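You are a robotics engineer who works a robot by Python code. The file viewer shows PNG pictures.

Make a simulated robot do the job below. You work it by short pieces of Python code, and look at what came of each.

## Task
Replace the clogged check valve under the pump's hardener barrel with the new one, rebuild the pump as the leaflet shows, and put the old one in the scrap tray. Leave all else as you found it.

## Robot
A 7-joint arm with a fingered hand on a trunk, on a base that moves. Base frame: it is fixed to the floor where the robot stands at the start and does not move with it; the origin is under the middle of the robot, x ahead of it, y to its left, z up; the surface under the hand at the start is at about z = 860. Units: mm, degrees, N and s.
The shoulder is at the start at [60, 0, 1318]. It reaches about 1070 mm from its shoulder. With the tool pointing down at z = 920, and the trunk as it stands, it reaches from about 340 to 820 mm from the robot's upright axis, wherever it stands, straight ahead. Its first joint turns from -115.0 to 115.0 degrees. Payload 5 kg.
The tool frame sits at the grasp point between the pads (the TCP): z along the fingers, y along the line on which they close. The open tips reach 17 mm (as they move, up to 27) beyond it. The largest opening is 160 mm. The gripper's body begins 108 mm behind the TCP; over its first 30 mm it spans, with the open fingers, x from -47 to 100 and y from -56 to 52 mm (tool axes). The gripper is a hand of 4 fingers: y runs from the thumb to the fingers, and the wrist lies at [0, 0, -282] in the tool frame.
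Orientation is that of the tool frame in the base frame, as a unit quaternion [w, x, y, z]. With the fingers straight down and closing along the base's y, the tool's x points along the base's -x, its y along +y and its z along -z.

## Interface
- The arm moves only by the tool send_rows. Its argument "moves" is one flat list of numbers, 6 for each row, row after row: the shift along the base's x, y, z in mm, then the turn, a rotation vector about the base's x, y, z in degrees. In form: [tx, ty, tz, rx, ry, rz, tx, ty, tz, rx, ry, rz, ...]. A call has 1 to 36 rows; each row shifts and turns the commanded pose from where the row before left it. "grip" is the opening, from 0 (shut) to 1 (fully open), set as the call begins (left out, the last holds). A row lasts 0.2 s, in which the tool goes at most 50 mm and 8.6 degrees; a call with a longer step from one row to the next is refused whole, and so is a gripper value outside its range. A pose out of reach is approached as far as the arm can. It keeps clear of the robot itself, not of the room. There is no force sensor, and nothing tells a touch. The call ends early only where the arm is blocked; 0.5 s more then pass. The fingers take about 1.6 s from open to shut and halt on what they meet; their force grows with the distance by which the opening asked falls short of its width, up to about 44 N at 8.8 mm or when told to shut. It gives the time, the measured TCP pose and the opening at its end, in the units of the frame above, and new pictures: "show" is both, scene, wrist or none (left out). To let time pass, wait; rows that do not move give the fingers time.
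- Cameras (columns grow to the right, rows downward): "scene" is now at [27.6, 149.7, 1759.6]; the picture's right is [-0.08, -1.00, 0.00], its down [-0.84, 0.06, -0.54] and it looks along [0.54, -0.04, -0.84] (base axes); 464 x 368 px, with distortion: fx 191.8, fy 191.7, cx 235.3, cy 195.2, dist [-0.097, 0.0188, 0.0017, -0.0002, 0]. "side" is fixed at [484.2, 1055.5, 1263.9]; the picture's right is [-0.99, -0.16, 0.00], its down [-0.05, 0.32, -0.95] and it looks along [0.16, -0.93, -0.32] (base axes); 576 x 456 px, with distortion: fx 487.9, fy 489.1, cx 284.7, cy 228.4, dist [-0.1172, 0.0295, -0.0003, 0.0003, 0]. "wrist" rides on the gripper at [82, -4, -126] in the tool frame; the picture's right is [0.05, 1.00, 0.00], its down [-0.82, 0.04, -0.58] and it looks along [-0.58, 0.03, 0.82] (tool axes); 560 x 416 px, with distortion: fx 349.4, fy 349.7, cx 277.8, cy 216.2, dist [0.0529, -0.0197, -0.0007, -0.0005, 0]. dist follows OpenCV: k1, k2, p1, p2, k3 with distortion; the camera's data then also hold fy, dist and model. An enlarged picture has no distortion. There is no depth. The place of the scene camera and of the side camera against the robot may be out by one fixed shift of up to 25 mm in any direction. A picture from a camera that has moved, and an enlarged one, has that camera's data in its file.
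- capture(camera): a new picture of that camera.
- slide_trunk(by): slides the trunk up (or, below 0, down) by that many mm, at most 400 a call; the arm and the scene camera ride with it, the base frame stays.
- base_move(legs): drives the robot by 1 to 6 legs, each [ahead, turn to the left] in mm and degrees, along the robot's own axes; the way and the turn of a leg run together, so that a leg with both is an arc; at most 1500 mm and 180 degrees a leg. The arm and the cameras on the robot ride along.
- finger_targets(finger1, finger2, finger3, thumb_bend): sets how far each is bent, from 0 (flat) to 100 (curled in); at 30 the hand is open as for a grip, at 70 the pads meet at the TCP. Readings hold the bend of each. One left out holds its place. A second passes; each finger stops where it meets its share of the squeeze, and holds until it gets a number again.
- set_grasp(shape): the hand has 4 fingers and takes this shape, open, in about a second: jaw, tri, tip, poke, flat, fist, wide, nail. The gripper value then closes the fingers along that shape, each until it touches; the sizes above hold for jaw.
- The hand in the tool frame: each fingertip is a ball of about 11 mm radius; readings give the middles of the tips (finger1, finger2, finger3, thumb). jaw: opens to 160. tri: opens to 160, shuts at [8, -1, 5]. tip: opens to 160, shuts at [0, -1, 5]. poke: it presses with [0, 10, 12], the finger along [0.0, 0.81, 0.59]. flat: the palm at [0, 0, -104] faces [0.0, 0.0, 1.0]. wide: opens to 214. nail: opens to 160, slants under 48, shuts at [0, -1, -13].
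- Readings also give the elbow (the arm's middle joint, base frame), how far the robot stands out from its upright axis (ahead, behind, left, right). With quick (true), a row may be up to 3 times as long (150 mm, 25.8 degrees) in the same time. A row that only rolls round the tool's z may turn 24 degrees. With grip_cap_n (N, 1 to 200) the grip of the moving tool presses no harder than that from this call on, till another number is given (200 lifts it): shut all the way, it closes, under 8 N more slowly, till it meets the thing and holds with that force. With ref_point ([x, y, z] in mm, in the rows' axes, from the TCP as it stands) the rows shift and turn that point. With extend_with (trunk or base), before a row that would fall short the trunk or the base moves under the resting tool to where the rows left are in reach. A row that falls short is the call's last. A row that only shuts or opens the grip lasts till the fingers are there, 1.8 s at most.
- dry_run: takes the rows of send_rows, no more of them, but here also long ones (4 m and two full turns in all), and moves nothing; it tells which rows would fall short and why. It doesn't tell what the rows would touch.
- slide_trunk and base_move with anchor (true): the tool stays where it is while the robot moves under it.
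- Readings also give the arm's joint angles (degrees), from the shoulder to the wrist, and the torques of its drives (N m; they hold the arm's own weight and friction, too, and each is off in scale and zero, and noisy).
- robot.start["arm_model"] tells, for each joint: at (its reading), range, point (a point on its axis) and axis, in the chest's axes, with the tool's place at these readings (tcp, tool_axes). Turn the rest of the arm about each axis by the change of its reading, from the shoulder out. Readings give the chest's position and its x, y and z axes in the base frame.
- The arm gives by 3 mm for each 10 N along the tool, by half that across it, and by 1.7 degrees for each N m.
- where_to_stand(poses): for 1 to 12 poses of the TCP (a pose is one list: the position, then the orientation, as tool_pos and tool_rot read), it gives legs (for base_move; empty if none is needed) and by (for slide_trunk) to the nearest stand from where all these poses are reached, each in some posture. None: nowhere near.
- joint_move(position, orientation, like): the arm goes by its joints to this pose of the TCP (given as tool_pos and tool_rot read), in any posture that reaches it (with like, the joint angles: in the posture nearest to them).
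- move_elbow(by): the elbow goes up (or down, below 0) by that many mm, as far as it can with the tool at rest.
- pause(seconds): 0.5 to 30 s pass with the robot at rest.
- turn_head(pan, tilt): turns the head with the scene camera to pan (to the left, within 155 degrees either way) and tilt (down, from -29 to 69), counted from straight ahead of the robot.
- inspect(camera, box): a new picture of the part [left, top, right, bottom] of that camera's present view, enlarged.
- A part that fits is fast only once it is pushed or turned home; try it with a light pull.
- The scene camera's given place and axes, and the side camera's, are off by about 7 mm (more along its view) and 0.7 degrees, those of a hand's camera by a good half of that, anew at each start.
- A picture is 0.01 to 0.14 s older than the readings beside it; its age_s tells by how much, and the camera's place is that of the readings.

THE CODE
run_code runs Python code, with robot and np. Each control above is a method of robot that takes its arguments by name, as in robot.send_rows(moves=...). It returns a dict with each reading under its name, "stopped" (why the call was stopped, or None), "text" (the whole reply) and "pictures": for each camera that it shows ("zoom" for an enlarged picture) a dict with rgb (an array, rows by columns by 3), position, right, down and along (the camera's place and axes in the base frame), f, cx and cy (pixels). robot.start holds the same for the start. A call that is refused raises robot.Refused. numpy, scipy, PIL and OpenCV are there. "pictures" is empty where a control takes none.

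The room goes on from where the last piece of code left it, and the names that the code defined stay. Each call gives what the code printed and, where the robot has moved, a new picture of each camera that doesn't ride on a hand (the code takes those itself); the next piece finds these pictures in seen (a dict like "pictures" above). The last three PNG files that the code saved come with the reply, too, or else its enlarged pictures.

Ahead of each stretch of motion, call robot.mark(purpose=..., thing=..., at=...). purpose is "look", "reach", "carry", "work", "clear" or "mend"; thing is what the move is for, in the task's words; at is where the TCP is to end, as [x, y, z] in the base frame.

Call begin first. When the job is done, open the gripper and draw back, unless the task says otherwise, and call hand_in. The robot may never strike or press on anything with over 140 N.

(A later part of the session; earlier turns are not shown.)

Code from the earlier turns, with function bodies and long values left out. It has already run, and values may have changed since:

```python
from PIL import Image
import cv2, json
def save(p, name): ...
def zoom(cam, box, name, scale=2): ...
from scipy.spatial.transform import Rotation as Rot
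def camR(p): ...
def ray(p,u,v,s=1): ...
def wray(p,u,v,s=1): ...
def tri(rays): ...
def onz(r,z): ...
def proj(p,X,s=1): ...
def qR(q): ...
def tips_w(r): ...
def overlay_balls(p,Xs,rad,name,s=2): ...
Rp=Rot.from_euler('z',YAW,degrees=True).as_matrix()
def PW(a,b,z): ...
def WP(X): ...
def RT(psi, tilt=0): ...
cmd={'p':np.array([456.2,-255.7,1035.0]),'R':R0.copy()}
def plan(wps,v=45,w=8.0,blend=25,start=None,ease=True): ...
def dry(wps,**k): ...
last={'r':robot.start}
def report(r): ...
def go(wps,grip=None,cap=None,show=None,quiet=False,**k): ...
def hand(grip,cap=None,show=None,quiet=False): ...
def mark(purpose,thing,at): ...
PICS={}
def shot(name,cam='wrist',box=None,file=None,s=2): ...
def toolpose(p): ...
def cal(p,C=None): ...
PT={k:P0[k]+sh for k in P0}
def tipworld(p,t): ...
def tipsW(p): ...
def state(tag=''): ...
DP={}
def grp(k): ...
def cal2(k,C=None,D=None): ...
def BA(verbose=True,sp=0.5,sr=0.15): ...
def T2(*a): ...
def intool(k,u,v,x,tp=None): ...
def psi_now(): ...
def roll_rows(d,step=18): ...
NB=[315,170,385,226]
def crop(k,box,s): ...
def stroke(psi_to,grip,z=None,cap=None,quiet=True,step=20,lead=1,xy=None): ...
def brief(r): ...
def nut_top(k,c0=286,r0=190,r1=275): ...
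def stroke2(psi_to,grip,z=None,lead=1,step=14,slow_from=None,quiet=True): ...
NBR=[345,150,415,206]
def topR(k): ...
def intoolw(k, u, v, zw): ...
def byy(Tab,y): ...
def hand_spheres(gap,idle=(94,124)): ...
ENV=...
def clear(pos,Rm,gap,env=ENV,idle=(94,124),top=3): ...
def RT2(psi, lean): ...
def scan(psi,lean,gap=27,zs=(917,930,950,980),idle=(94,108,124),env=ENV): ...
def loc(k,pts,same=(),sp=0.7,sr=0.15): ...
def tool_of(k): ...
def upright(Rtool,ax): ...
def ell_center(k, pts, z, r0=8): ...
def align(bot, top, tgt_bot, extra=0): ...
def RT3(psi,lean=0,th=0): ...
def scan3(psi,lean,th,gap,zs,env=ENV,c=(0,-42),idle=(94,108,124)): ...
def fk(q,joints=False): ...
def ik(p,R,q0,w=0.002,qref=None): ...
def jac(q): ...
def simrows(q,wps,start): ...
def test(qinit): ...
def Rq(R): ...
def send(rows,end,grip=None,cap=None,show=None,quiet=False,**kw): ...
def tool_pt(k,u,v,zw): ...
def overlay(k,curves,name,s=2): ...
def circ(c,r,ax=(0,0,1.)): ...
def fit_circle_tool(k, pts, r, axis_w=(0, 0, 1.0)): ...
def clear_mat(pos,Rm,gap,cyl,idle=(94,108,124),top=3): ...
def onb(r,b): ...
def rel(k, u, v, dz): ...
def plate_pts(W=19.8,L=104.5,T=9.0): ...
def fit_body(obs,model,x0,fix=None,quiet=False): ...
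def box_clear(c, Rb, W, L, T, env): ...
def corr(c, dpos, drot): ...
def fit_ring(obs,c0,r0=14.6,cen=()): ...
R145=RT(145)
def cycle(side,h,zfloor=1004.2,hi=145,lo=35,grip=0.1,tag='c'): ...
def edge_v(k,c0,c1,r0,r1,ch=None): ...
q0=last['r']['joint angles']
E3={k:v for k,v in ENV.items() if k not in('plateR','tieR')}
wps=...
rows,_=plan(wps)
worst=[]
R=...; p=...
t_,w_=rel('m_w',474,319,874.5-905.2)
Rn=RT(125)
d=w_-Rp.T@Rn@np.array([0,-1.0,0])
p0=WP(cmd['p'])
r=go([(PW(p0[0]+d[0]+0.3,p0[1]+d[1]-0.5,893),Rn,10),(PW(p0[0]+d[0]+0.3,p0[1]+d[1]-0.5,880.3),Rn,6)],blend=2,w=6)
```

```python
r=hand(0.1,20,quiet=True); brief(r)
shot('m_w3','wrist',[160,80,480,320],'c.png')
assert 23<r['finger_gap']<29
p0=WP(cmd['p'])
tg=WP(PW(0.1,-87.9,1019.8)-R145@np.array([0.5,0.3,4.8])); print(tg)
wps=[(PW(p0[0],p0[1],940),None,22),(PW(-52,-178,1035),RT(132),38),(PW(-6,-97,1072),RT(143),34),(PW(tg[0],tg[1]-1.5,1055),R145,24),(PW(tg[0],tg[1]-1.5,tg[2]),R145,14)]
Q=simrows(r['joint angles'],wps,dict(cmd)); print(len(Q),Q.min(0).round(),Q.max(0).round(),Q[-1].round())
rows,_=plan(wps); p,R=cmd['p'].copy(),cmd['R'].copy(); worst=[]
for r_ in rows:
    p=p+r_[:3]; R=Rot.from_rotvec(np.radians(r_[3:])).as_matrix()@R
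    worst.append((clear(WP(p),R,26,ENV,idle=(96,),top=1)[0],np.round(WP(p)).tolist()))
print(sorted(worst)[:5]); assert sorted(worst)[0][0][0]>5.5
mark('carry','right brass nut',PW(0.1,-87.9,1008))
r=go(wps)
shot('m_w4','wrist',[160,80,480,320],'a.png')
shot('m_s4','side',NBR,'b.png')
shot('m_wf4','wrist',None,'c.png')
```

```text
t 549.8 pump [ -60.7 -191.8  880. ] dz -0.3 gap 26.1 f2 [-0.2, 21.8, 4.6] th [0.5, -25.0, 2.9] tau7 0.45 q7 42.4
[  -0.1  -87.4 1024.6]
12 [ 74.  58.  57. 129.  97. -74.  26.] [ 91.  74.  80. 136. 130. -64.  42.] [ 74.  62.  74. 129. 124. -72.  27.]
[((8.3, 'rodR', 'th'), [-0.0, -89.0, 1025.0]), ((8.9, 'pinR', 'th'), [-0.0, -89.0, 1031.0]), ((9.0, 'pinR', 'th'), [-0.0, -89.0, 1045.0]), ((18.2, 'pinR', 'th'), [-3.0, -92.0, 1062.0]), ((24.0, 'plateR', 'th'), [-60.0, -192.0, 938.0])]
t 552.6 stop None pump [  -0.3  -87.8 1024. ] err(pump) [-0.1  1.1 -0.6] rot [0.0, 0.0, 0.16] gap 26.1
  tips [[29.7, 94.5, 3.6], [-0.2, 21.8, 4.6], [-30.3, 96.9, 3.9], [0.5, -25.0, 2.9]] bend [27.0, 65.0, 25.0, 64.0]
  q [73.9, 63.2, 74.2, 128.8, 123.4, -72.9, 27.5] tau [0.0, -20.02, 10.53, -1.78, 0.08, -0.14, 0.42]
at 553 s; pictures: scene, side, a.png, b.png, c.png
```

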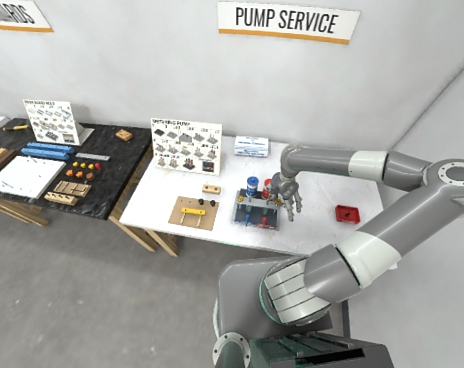

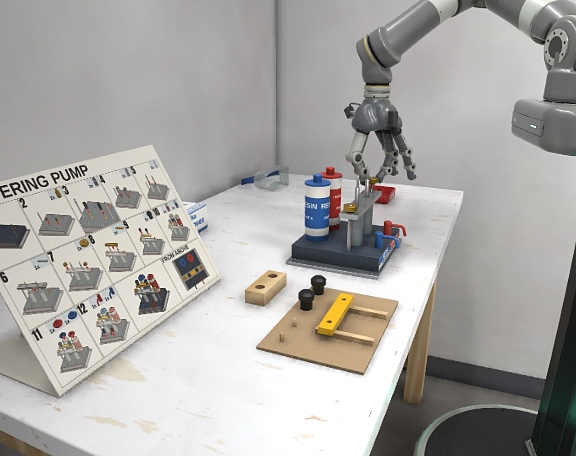

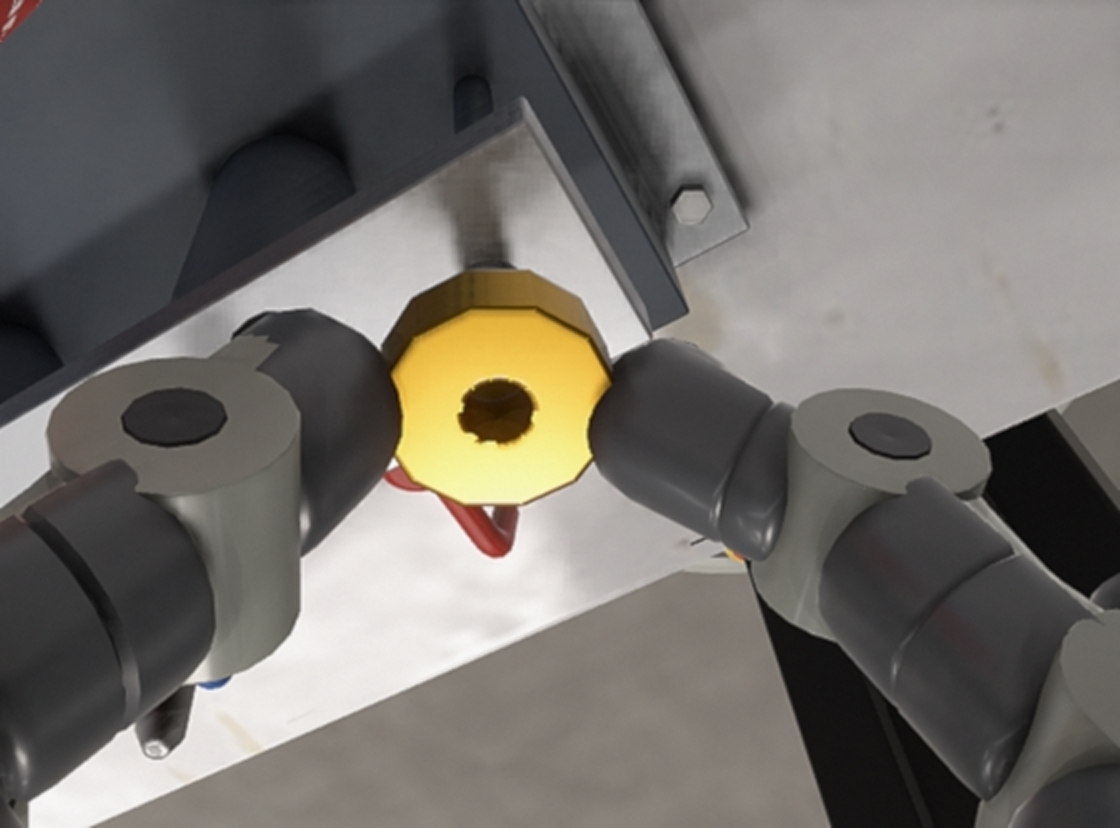

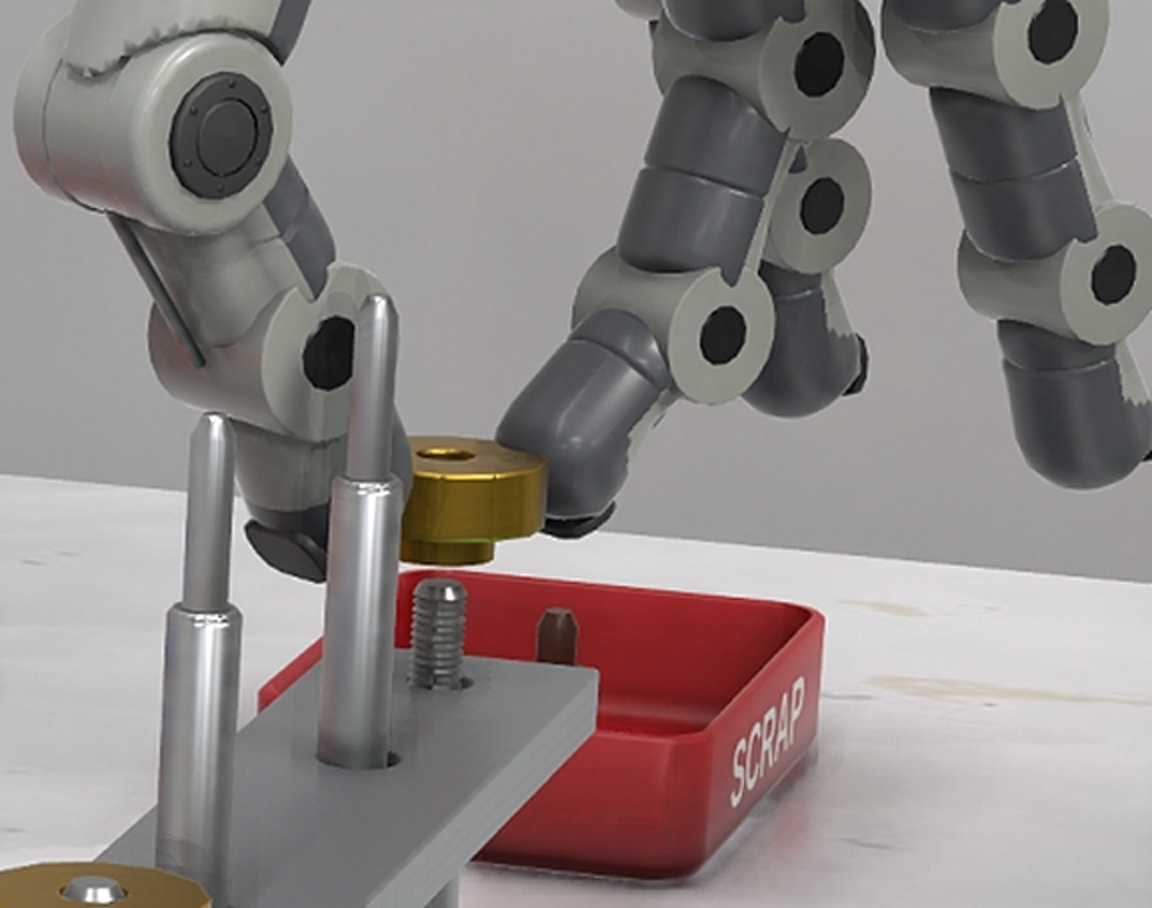

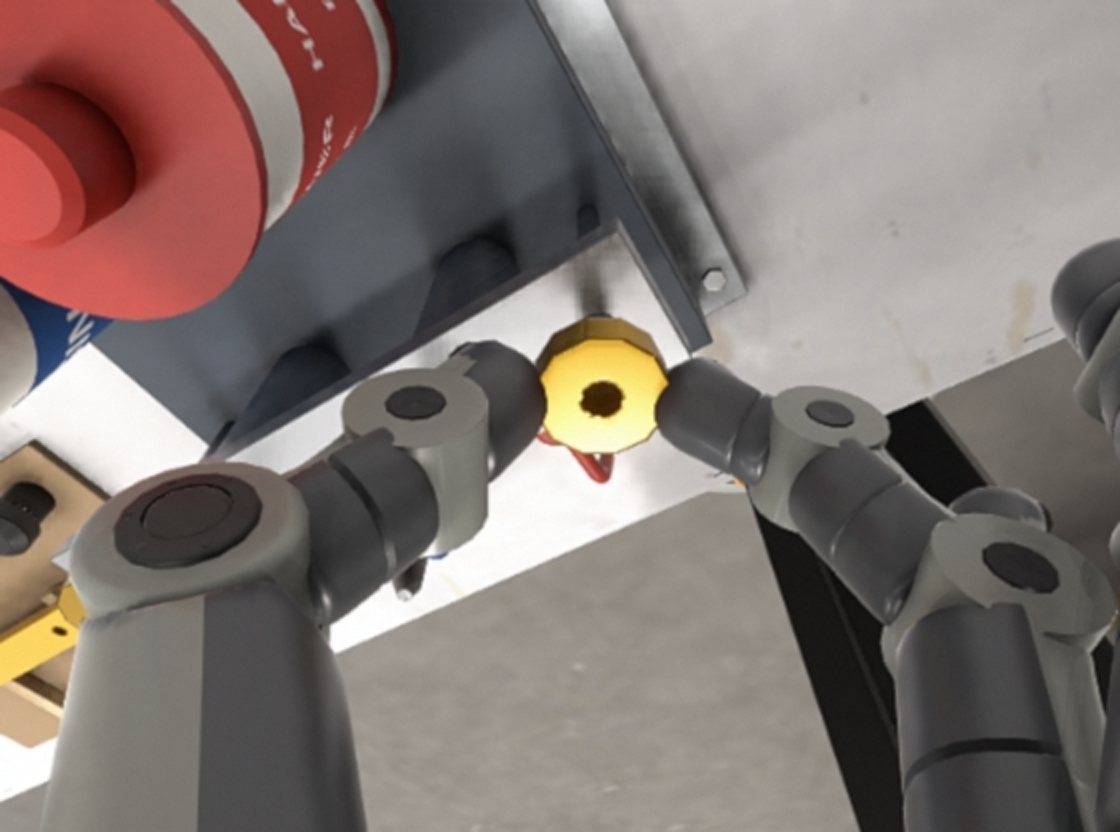

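```python
import inspect as _i
print({k:np.round(v,1) for k,v in PT.items()})
print(WP(cmd['p']) if 'p' in cmd else cmd)
```

```text
{'nutL': array([ 503.1,   78.1, 1000.1]), 'nutR': array([ 458.5,  -91.7, 1000. ]), 'knobL': array([ 491.5,   34. , 1070.8]), 'knobR': array([ 470.1,  -47.2, 1070.6]), 'lidB': array([ 578.2,   10.1, 1045. ]), 'lidR': array([ 556.7,  -70.2, 1045. ]), 'spB': array([440.6,  47. , 932.7]), 'spR': array([419.1, -33.6, 932.7]), 'boltFL': array([451.5, 119.1, 872.1]), 'plFL': array([488.5,  98.7, 984.2]), 'plFR': array([ 435.4, -102.8,  984.3]), 'ykFL': array([ 486.1,   57.2, 1036.4]), 'ykBL': array([ 508.1,   51.5, 1037.1]), 'ykFR': array([ 453.4,  -65.1, 1037.4]), 'matBL': array([627.8, 417.7, 865.4]), 'matFL': array([464.8, 460.6, 865.5]), 'matFR': array([404. , 229.2, 865.5]), 'matBR': array([567.1, 187.2, 865.6]), 'holeL': array([657.2, 252.7, 886. ]), 'holeR': array([643.3, 201. , 886. ]), 'valve': array([587.9, 371.8, 900.1]), 'pegL': array([592. , 396.1, 880.3]), 'pegR': array([579.1, 348.4, 880.4]), 'railL_B': array([541.5, 364.2, 876. ]), 'railL_F': array([450.8, 386.9, 876. ]), 'railR_B': array([518.8, 277.1, 876. ]), 'railR_F': array([427.9, 300.2, 876. ]), 'boltFR': array([ 393.9, -101.9,  872. ]), 'boltBR': array([ 561.4, -146. ,  872. ]), 'barR0': array([469.9, -47.6, 974.4]), 'vhole': array([469.2, -46.5, 899. ]), 'barTop0': array([493.6, 238.1, 940.6]), 'vh2': array([469.7, -46.8, 900. ]), 'ykR_m': array([502.2, 281.6, 887.3]), 'barR1': array([470.3, -46.7, 974.4]), 'pinR': array([ 471.1,  -45.5, 1051.8]), 'pinL': array([ 491.3,   33.4, 1051.7]), 'plBL': array([525.8,  89.6, 984.2]), 'h3': array([491.2,  34.1, 984.2])}
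[  -0.1  -88.9 1024.6]
at 553 s; pictures: none, as the robot has not moved
```

```python
loc('m_w4',[('boltFR',691,204),('pinL',155,748),('plFR',651,337)],same=('m_wf4',))
print(WP(T2(('m_w4',497,410),('m_s4',446,454))))
print(WP(PT['nutR']))
p=PICS['m_w4']; print(p['rgb'].shape, PICS['m_s4']['rgb'].shape)
print(WP(onz(wray(cal2('m_w4'),497,410,2),1016.0)), WP(onz(wray(cal2('m_w4'),497,410,2),1015.0)))
print('side rod', proj(cal2('m_s4'),PT['nutR']) )
Image.fromarray(cv2.resize(PICS['m_w4']['rgb'],None,fx=2,fy=2,interpolation=cv2.INTER_CUBIC)).save('a.png')
Image.fromarray(cv2.resize(PICS['m_s4']['rgb'],None,fx=2,fy=2,interpolation=cv2.INTER_CUBIC)).save('b.png')
Image.fromarray(cv2.resize(PICS['m_wf4']['rgb'],None,fx=2,fy=2,interpolation=cv2.INTER_CUBIC)).save('c.png')
print([k for k in PICS][-40:])
```

```text
loc m_w4 [45.61, 4.84, 64.5] [-1.92, 2.36, -3.06] res [3.65, -0.66, -17.15, 8.82, 10.0, -6.71]
Traceback (most recent call last):
  File "code173", line 2, in <module>
    print(WP(T2(('m_w4',497,410),('m_s4',446,454))))
          ~~^^^^^^^^^^^^^^^^^^^^^^^^^^^^^^^^^^^^^^^
  File "code10", line 6, in WP
    def WP(X): return Rp.T@(np.array(X,float)-O)
                            ~~~~~~~~^^^^^^^^^
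ValueError: setting an array element with a sequence. The requested array has an inhomogeneous shape after 1 dimensions. The detected shape was (2,) + inhomogeneous part.
at 553 s; pictures: none, as the robot has not moved
```

```python
DP.pop(grp('m_w4'),None)
for n in ['boltFR','pinL','pinR','plFR','nutR','spR','lidR']:
    print(n, np.round(np.array(proj(cal2('m_w4'),PT[n])),1))
Image.fromarray(cv2.resize(PICS['m_w4']['rgb'],None,fx=2,fy=2,interpolation=cv2.INTER_CUBIC)).save('a.png')
Image.fromarray(cv2.resize(PICS['m_s4']['rgb'],None,fx=2,fy=2,interpolation=cv2.INTER_CUBIC)).save('b.png')
Image.fromarray(cv2.resize(PICS['m_wf4']['rgb'],None,fx=2,fy=2,interpolation=cv2.INTER_CUBIC)).save('c.png')
print([k for k in PICS][-40:])
```

```text
boltFR [[342.2 103.8]]
pinL [[-166.4  483.3]]
pinR [[ 66.3 375.9]]
plFR [[319.9 165. ]]
nutR [[241.1 167.7]]
spR [[204.3 231.9]]
lidR [[-267.7   23.7]]
['pl_w11', 'pl_s12', 'pl_w12', 'pl_s13', 'pl_w13', 'n_w', 'n_s', 'pl_s14', 'n_w2', 'n_s2', 'n_w3', 'n_s3', 'n_w4', 'n_s4', 'n_wf4', 'n_w5', 'n_s5', 'n_w6', 'n_s6', 'n_w7', 'n_s7', 'n_w8', 'n_s8', 'c', 'n_w9', 'n_s9', 'n_w10', 'n_s10', 'n_w11', 'n_s11', 'n_w12', 'n_s12', 'm_w', 'm_s', 'n_s13', 'm_w2', 'm_w3', 'm_w4', 'm_s4', 'm_wf4']
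at 553 s; pictures: a.png, b.png, c.png
```

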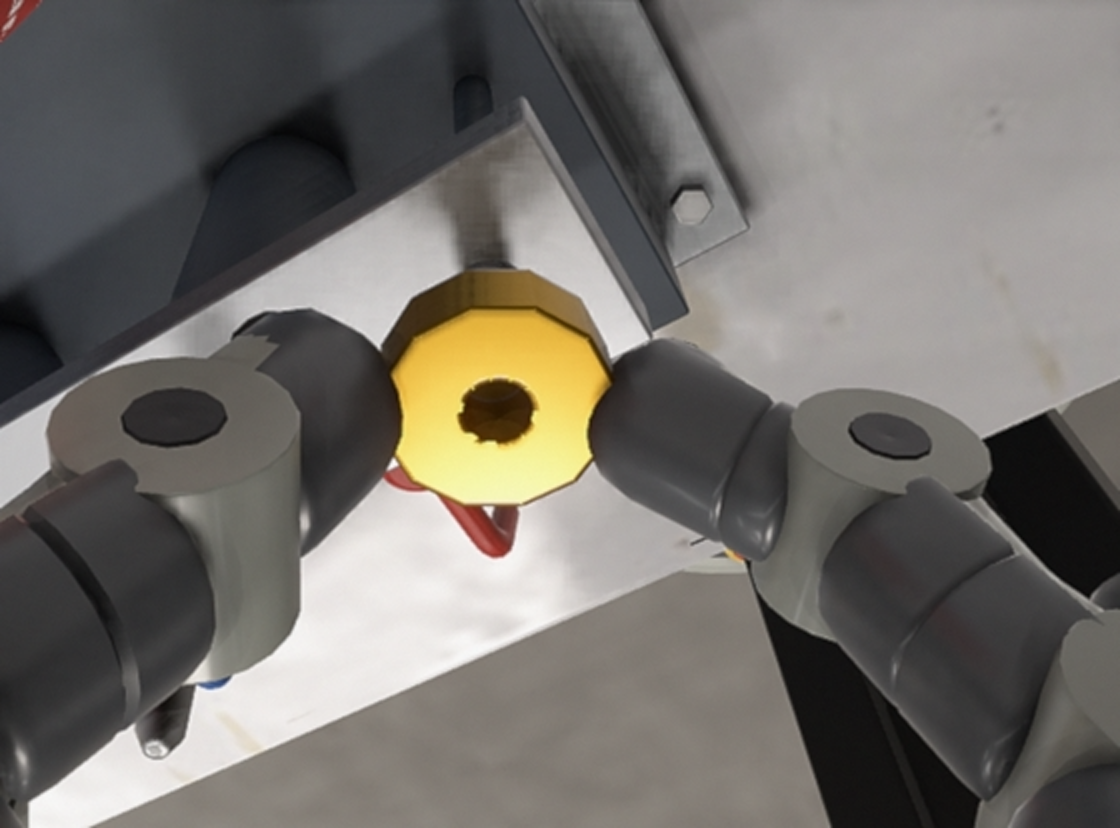

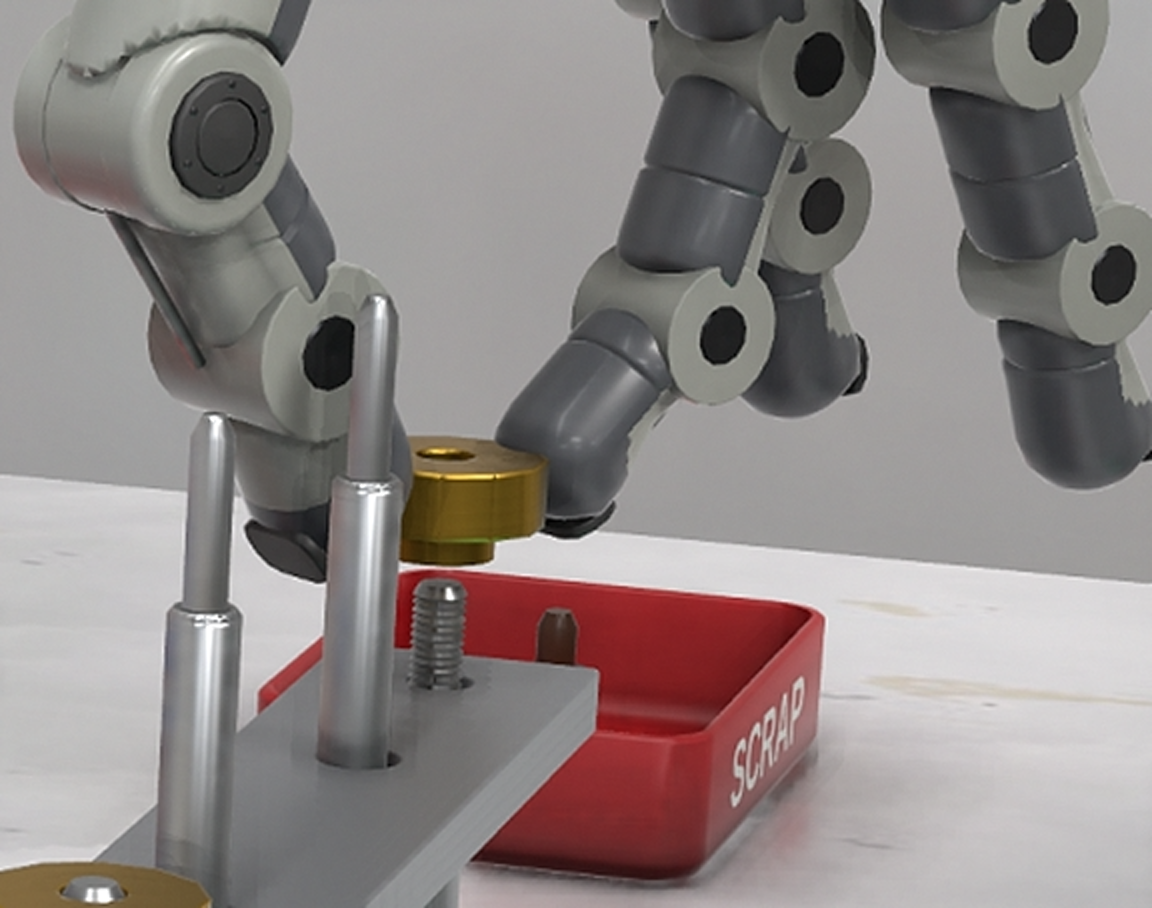

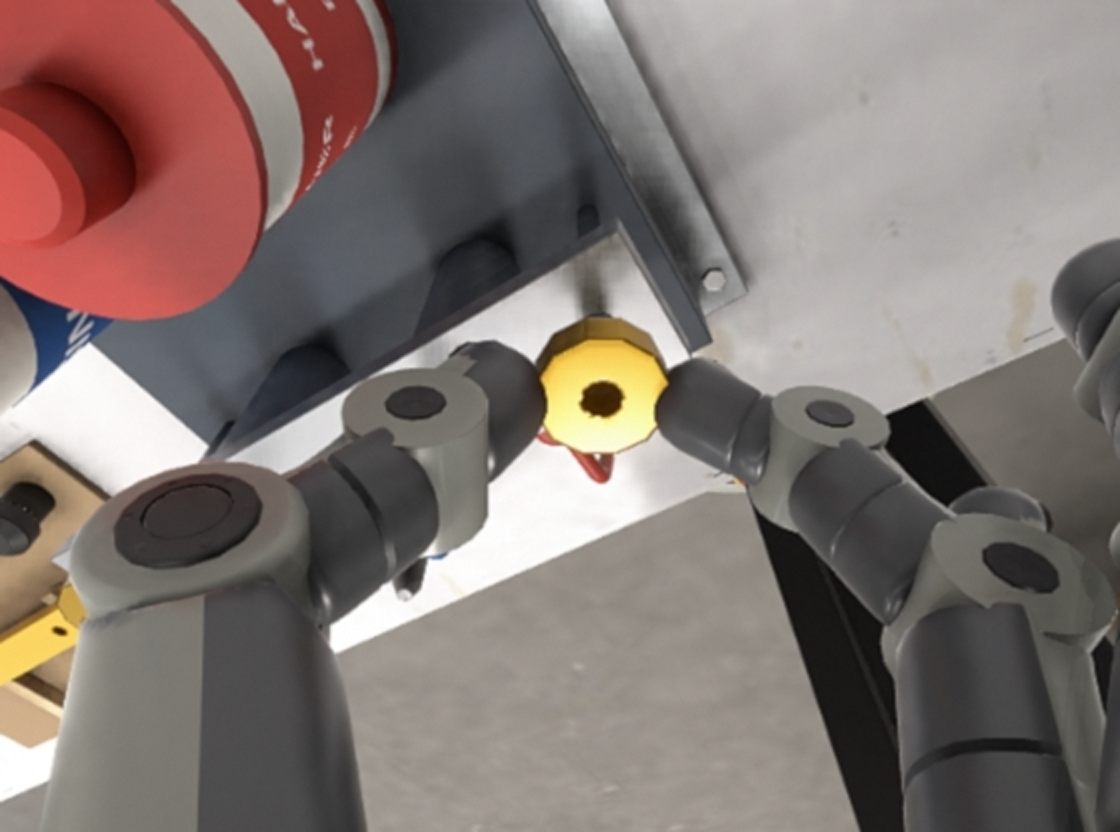

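```python
DP.pop(grp('m_w4'),None)
X,e=T2(('m_w4',497,410),('m_s4',446,454)); print('raw',WP(X),e)
loc('m_w4',[('boltFR',691,204),('plFR',651,337)],same=('m_wf4',))
X,e=T2(('m_w4',497,410),('m_s4',446,454)); print(WP(X),e)
obs=[('m_w4',u,v) for u,v in [(470,307),(533,308),(583,336),(611,382),(577,479),(522,505),(461,504),(412,479),(416,333)]]
x=fit_ring(obs,WP(X),cen=[('m_w4',497,410),('m_s4',446,454)])
print('rod in side',proj(cal2('m_s4'),PT['nutR'],2),'rod in wrist',proj(cal2('m_w4'),PT['nutR'],2), 'plFR side',proj(cal2('m_s4'),PT['plFR'],2))
print('plBR', WP(onz(wray(cal2('m_w4'),524,97,2),984.7)), 'plFR',WP(onz(wray(cal2('m_w4'),651,337,2),984.7)),WP(PT['plFR']))
print('pinR',[WP(T2(('m_w4',155,748),('m_s4',374,298))[0]),T2(('m_w4',155,748),('m_s4',374,298))[1]])
state()
```

```text
raw [   0.5  -89.  1019.3] [0.3, 0.3]
loc m_w4 [0.88, 0.96, -0.89] [0.17, 0.32, -0.08] res [0.05, 0.51, -0.22, -0.61]
[   1.   -88.4 1019.2] [0.4, 0.4]
ring [1.13, -88.22, 1019.09, 3.68, -1.68, 14.27] rms 0.17
rod in side [[440.6 584.1]] rod in wrist [[492.3 339.9]] plFR side [[592.3 676.2]]
plBR [  21.9 -106.1  984.7] plFR [ -19.9 -104.5  984.7] [ -19.4 -104.5  984.3]
pinR [array([   1.1,  -41.9, 1051.1]), [0.1, 0.1]]
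 cam-derived TCP [  -0.7  -87.6 1023.9] err [-0.6  1.3 -0.7] rot [-0.09, -0.02, -0.02]
at 553 s; pictures: none, as the robot has not moved
```

```python
r=go([(PW(-0.2,-88.9,1015.0),R145,12)],grip=0.1)
r=send(np.zeros((1,6)),dict(cmd),0.1,None,None,True)
shot('m_s5','side',NBR,'a.png'); shot('m_w5','wrist',[160,80,480,320],'b.png'); state()
```

```text
t 553.3 stop None pump [  -0.3  -87.6 1015.1] err(pump) [-0.1  1.3  0.1] rot [0.0, 0.0, 0.16] gap 26.1
  tips [[29.7, 94.5, 3.6], [-0.2, 21.8, 4.6], [-30.3, 96.9, 3.9], [0.5, -25.0, 2.9]] bend [27.0, 65.0, 25.0, 64.0]
  q [73.2, 63.8, 73.0, 128.8, 121.8, -72.1, 28.0] tau [-0.01, -19.86, 10.43, -1.52, 0.06, 0.0, 0.37]
 cam-derived TCP [  -0.6  -87.7 1014.4] err [-0.4  1.2 -0.6] rot [0.0, -0.12, 0.08]
at 554 s; pictures: scene, side, a.png, b.png
```

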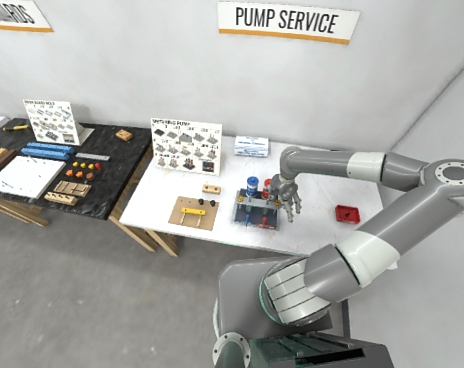

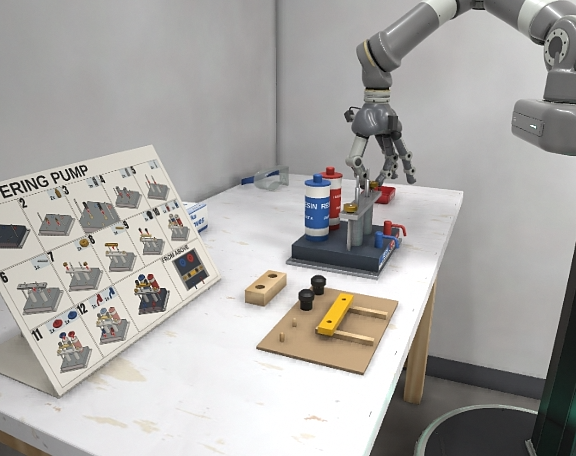

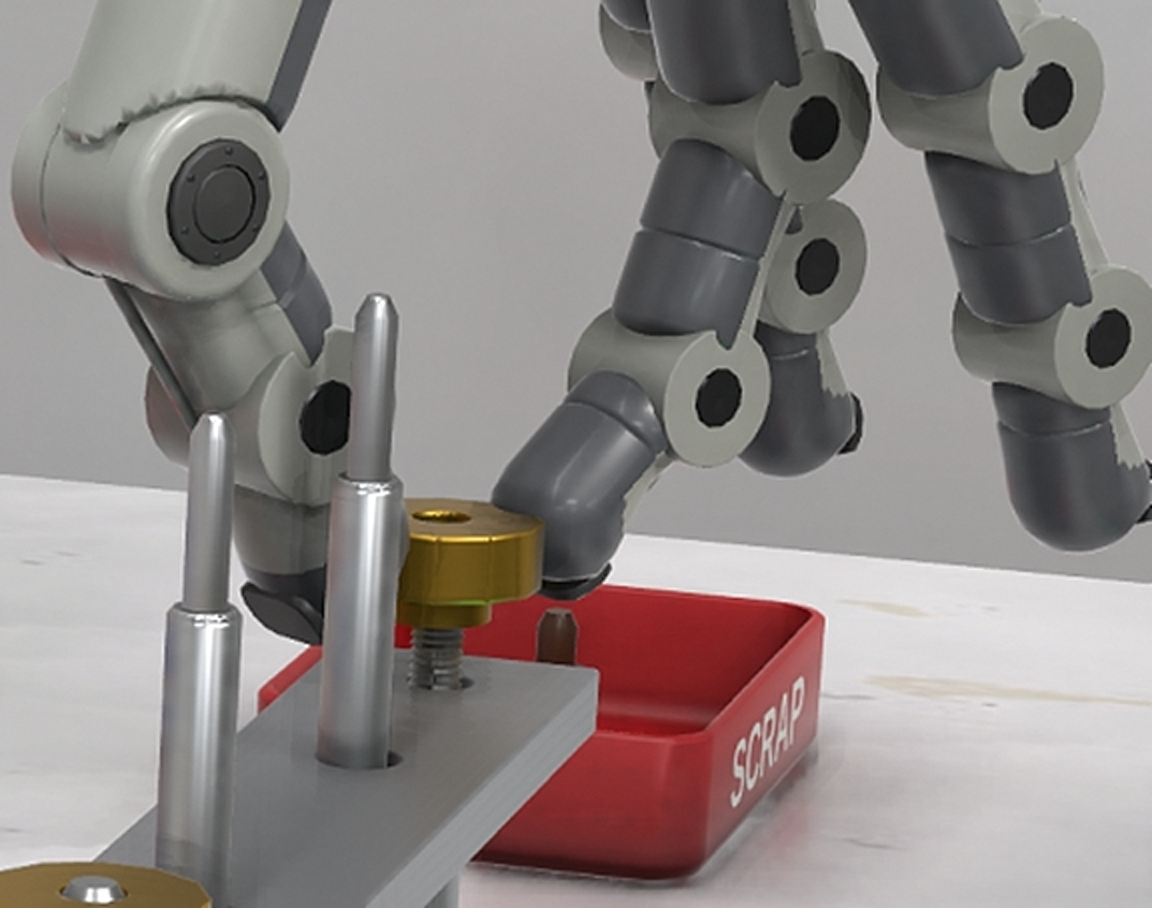

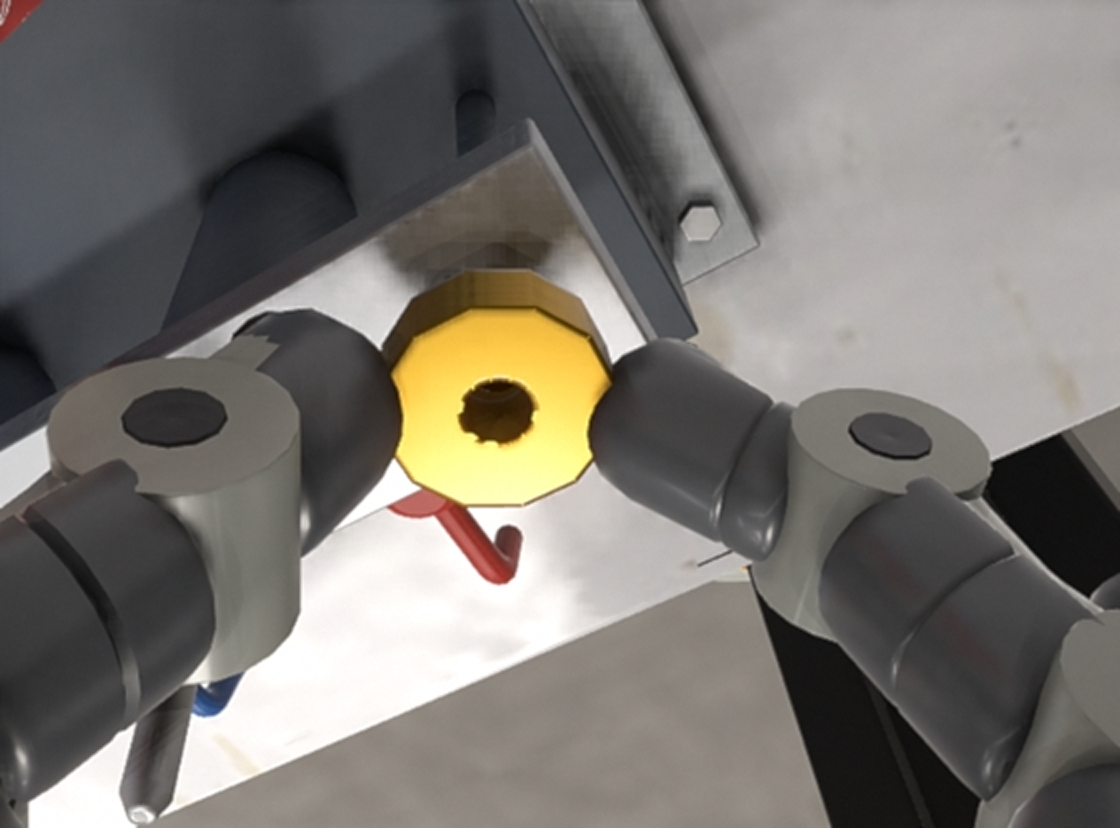

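```python
r=go([(PW(-0.2,-89.1,1008.4),R145,12)],grip=0.1)
shot('m_s6','side',NBR,'a.png'); shot('m_w6','wrist',[160,80,480,320],'b.png'); state()
print([ (k,round(topR(k),2),round((284.1-topR(k))/3.37,2)) for k in ['m_s5','m_s6']])
```

```text
t 554.2 stop None pump [  -0.8  -89.  1008.4] err(pump) [-0.6  0.1  0. ] rot [0.0, 0.0, 0.16] gap 26.1
  tips [[29.7, 94.5, 3.6], [-0.2, 21.8, 4.6], [-30.3, 96.9, 3.9], [0.5, -25.0, 2.9]] bend [27.0, 65.0, 25.0, 63.0]
  q [73.0, 64.3, 72.2, 128.7, 120.8, -71.6, 28.1] tau [-0.41, -20.24, 10.29, -1.92, -0.14, -0.19, 0.35]
 cam-derived TCP [  -0.7  -87.5 1008.6] err [-0.5  1.6  0.2] rot [-0.07, -0.08, 0.13]
[('m_s5', np.float64(249.47), np.float64(10.27)), ('m_s6', np.float64(267.6), np.float64(4.9))]
at 554 s; pictures: scene, side, a.png, b.png
```

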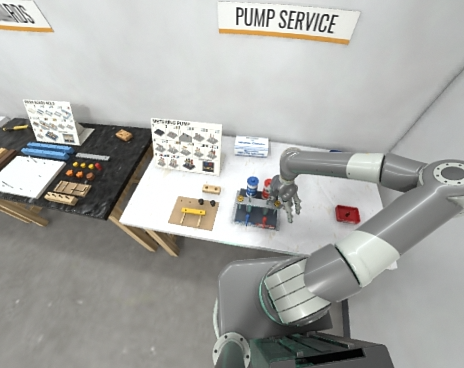

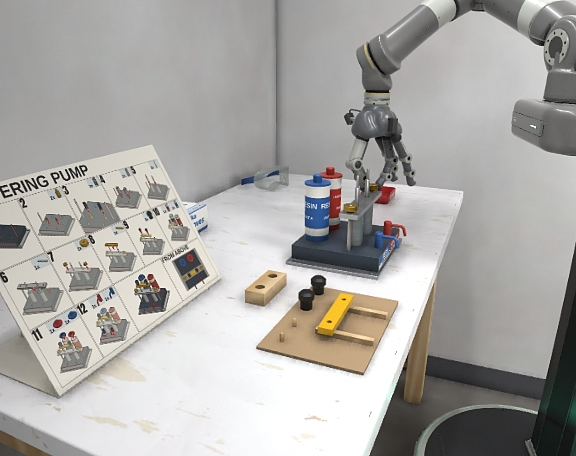

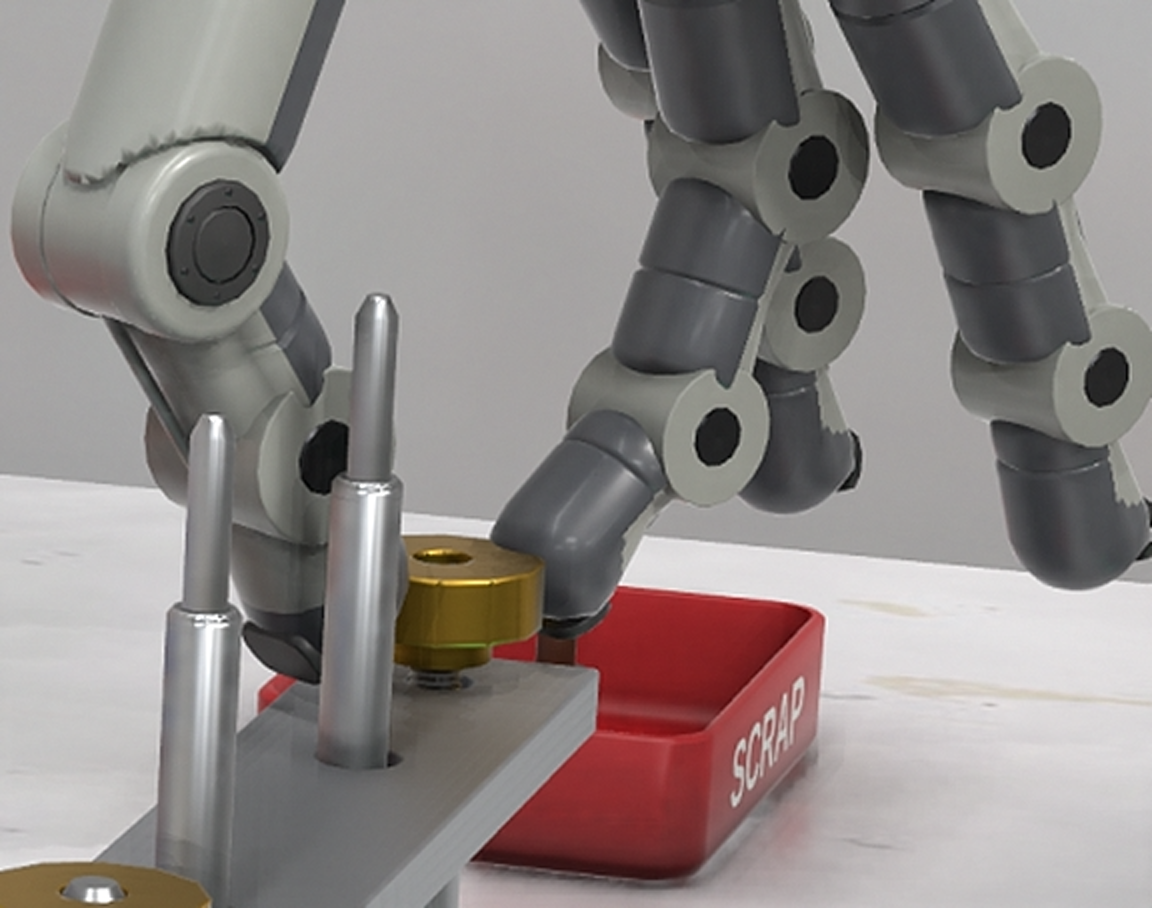

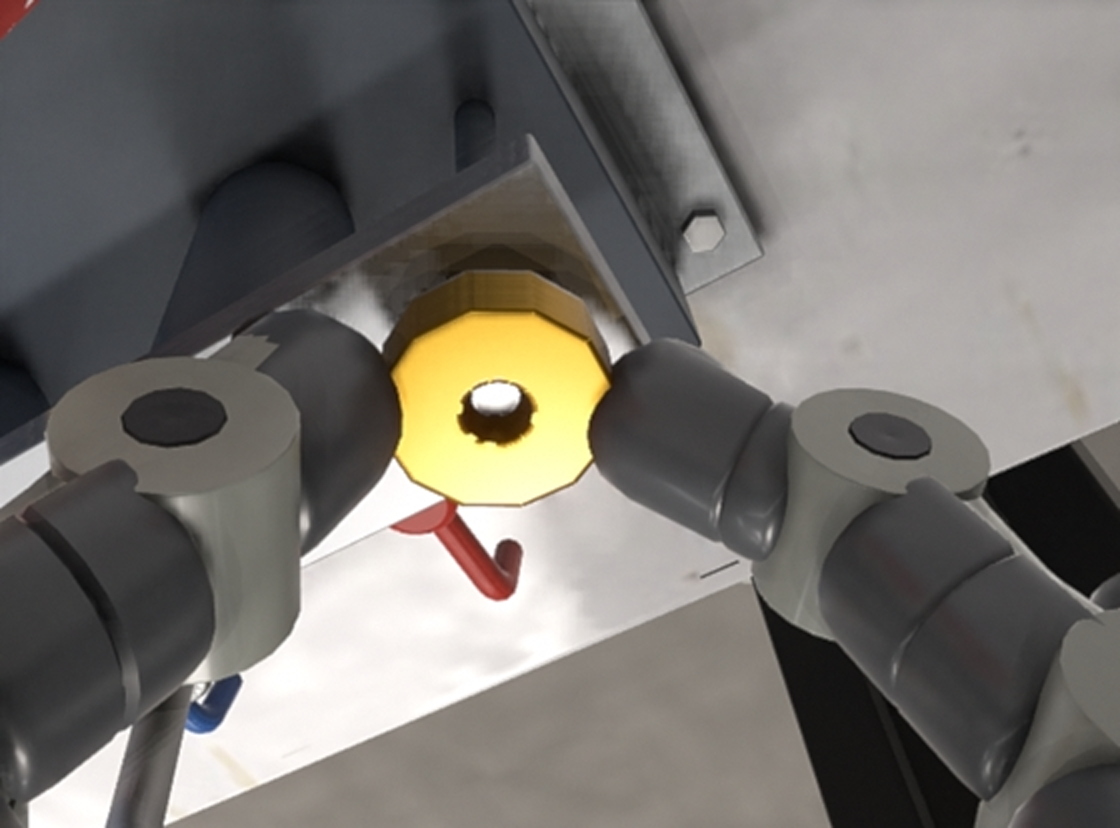

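```python
mark('work','right brass nut',PW(-0.1,-89.4,1004.0))
r1=stroke(35,None,z=1007.4,step=13.5,lead=0,xy=(-0.1,-89.4)); brief(r1) if 'brief' in globals() else None
r2=stroke2(145,0.235,z=1006.2,lead=1,step=14); report(r2)
shot('m_s7','side',NBR,'a.png'); shot('m_w7','wrist',[160,80,480,320],'b.png'); state()
h=(284.1-topR('m_s7'))/3.37; print(h)
```

```text
t 556.4 pump [   0.7  -88.  1008. ] dz 0.6 gap 26.1 f2 [-0.9, 21.4, 4.6] th [0.5, -25.0, 2.9] tau7 0.43 q7 121.4
t 559.7 stop None pump [  -0.9  -88.2 1005.8] err(pump) [-0.8  1.2 -0.4] rot [-0.23, 0.04, 0.16] gap 38.4
  tips [[29.7, 125.2, -14.4], [0.4, 28.9, 6.7], [-29.7, 125.4, -15.3], [0.1, -31.1, 4.2]] bend [1.0, 61.0, 1.0, 60.0]
  q [73.0, 65.0, 72.4, 128.6, 120.5, -72.6, 28.6] tau [-0.83, -20.08, 9.6, -0.94, 0.16, -0.02, 0.42]
 cam-derived TCP [   1.2  -89.3 1006.1] err [ 1.3  0.1 -0.1] rot [-0.26, -0.13, 0.29]
4.485887792422888
at 560 s; pictures: scene, side, a.png, b.png
```

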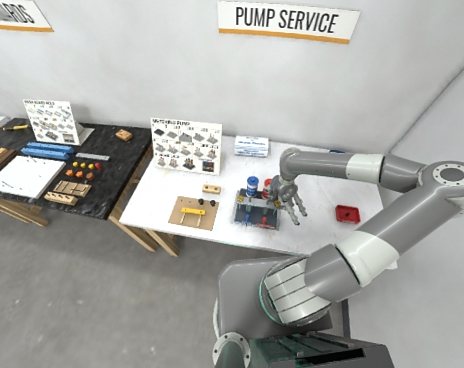

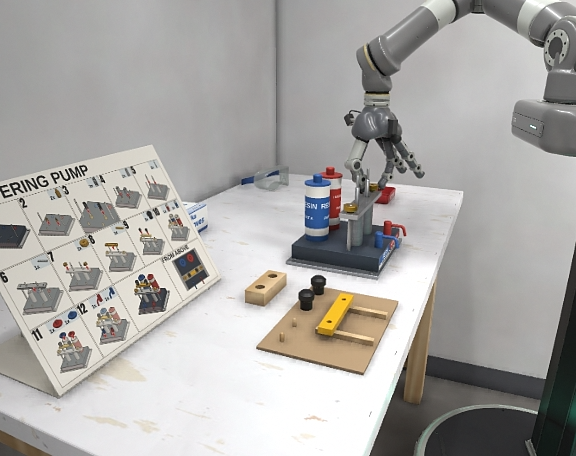

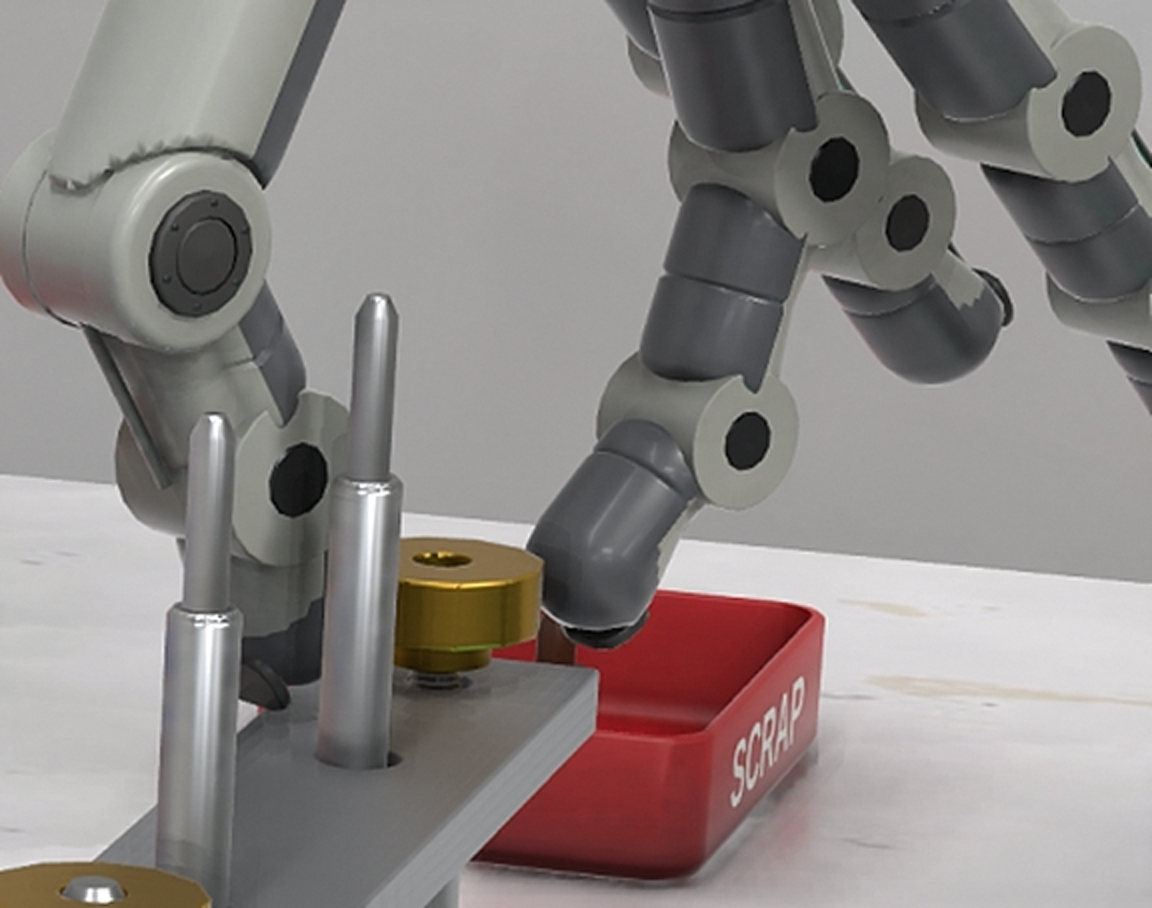

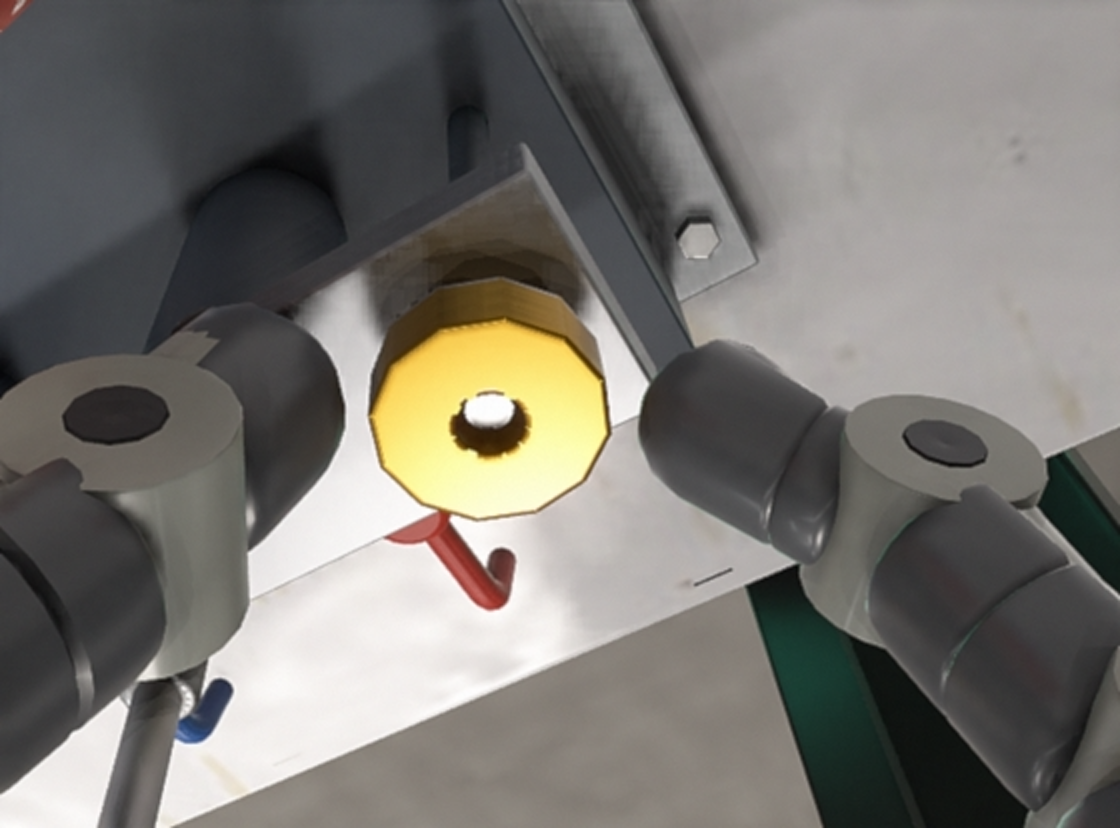

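```python
for i in range(5):
    hn=cycle('R',h,zfloor=1004.0)
    adv=h-hn; h=hn
    if adv<0.1: print('low advance'); break
shot('m_s8','side',NBR,'a.png'); shot('m_w8','wrist',[160,80,480,320],'b.png'); state()
```

```text
t 566.2 h 4.20 adv 0.28 gap 25.7 39.1 tau7 0.49 err [-0.1  1.2 -0.1] [-1.1  0.6 -0. ]
t 572.7 h 3.77 adv 0.44 gap 25.5 36.1 tau7 0.34 err [ 1.1  0.6 -0.7] [-0.4  0.2  1.3]
t 579.2 h 3.45 adv 0.32 gap 25.1 37.8 tau7 0.44 err [ 1.   1.3 -1.3] [-0.5  0.8  0.1]
t 585.6 h 3.07 adv 0.38 gap 25.0 37.7 tau7 0.38 err [ 2.   0.4 -0.4] [-0.2  1.3  0.6]
t 591.9 h 2.67 adv 0.39 gap 26.1 38.4 tau7 0.37 err [ 1.5  1.6 -0.4] [0.7 2.6 0.3]
 cam-derived TCP [  -1.1  -87.8 1004.3] err [-1.   1.6 -0. ] rot [-0.21, 0.11, 0.42]
at 592 s; pictures: scene, side, a.png, b.png
```

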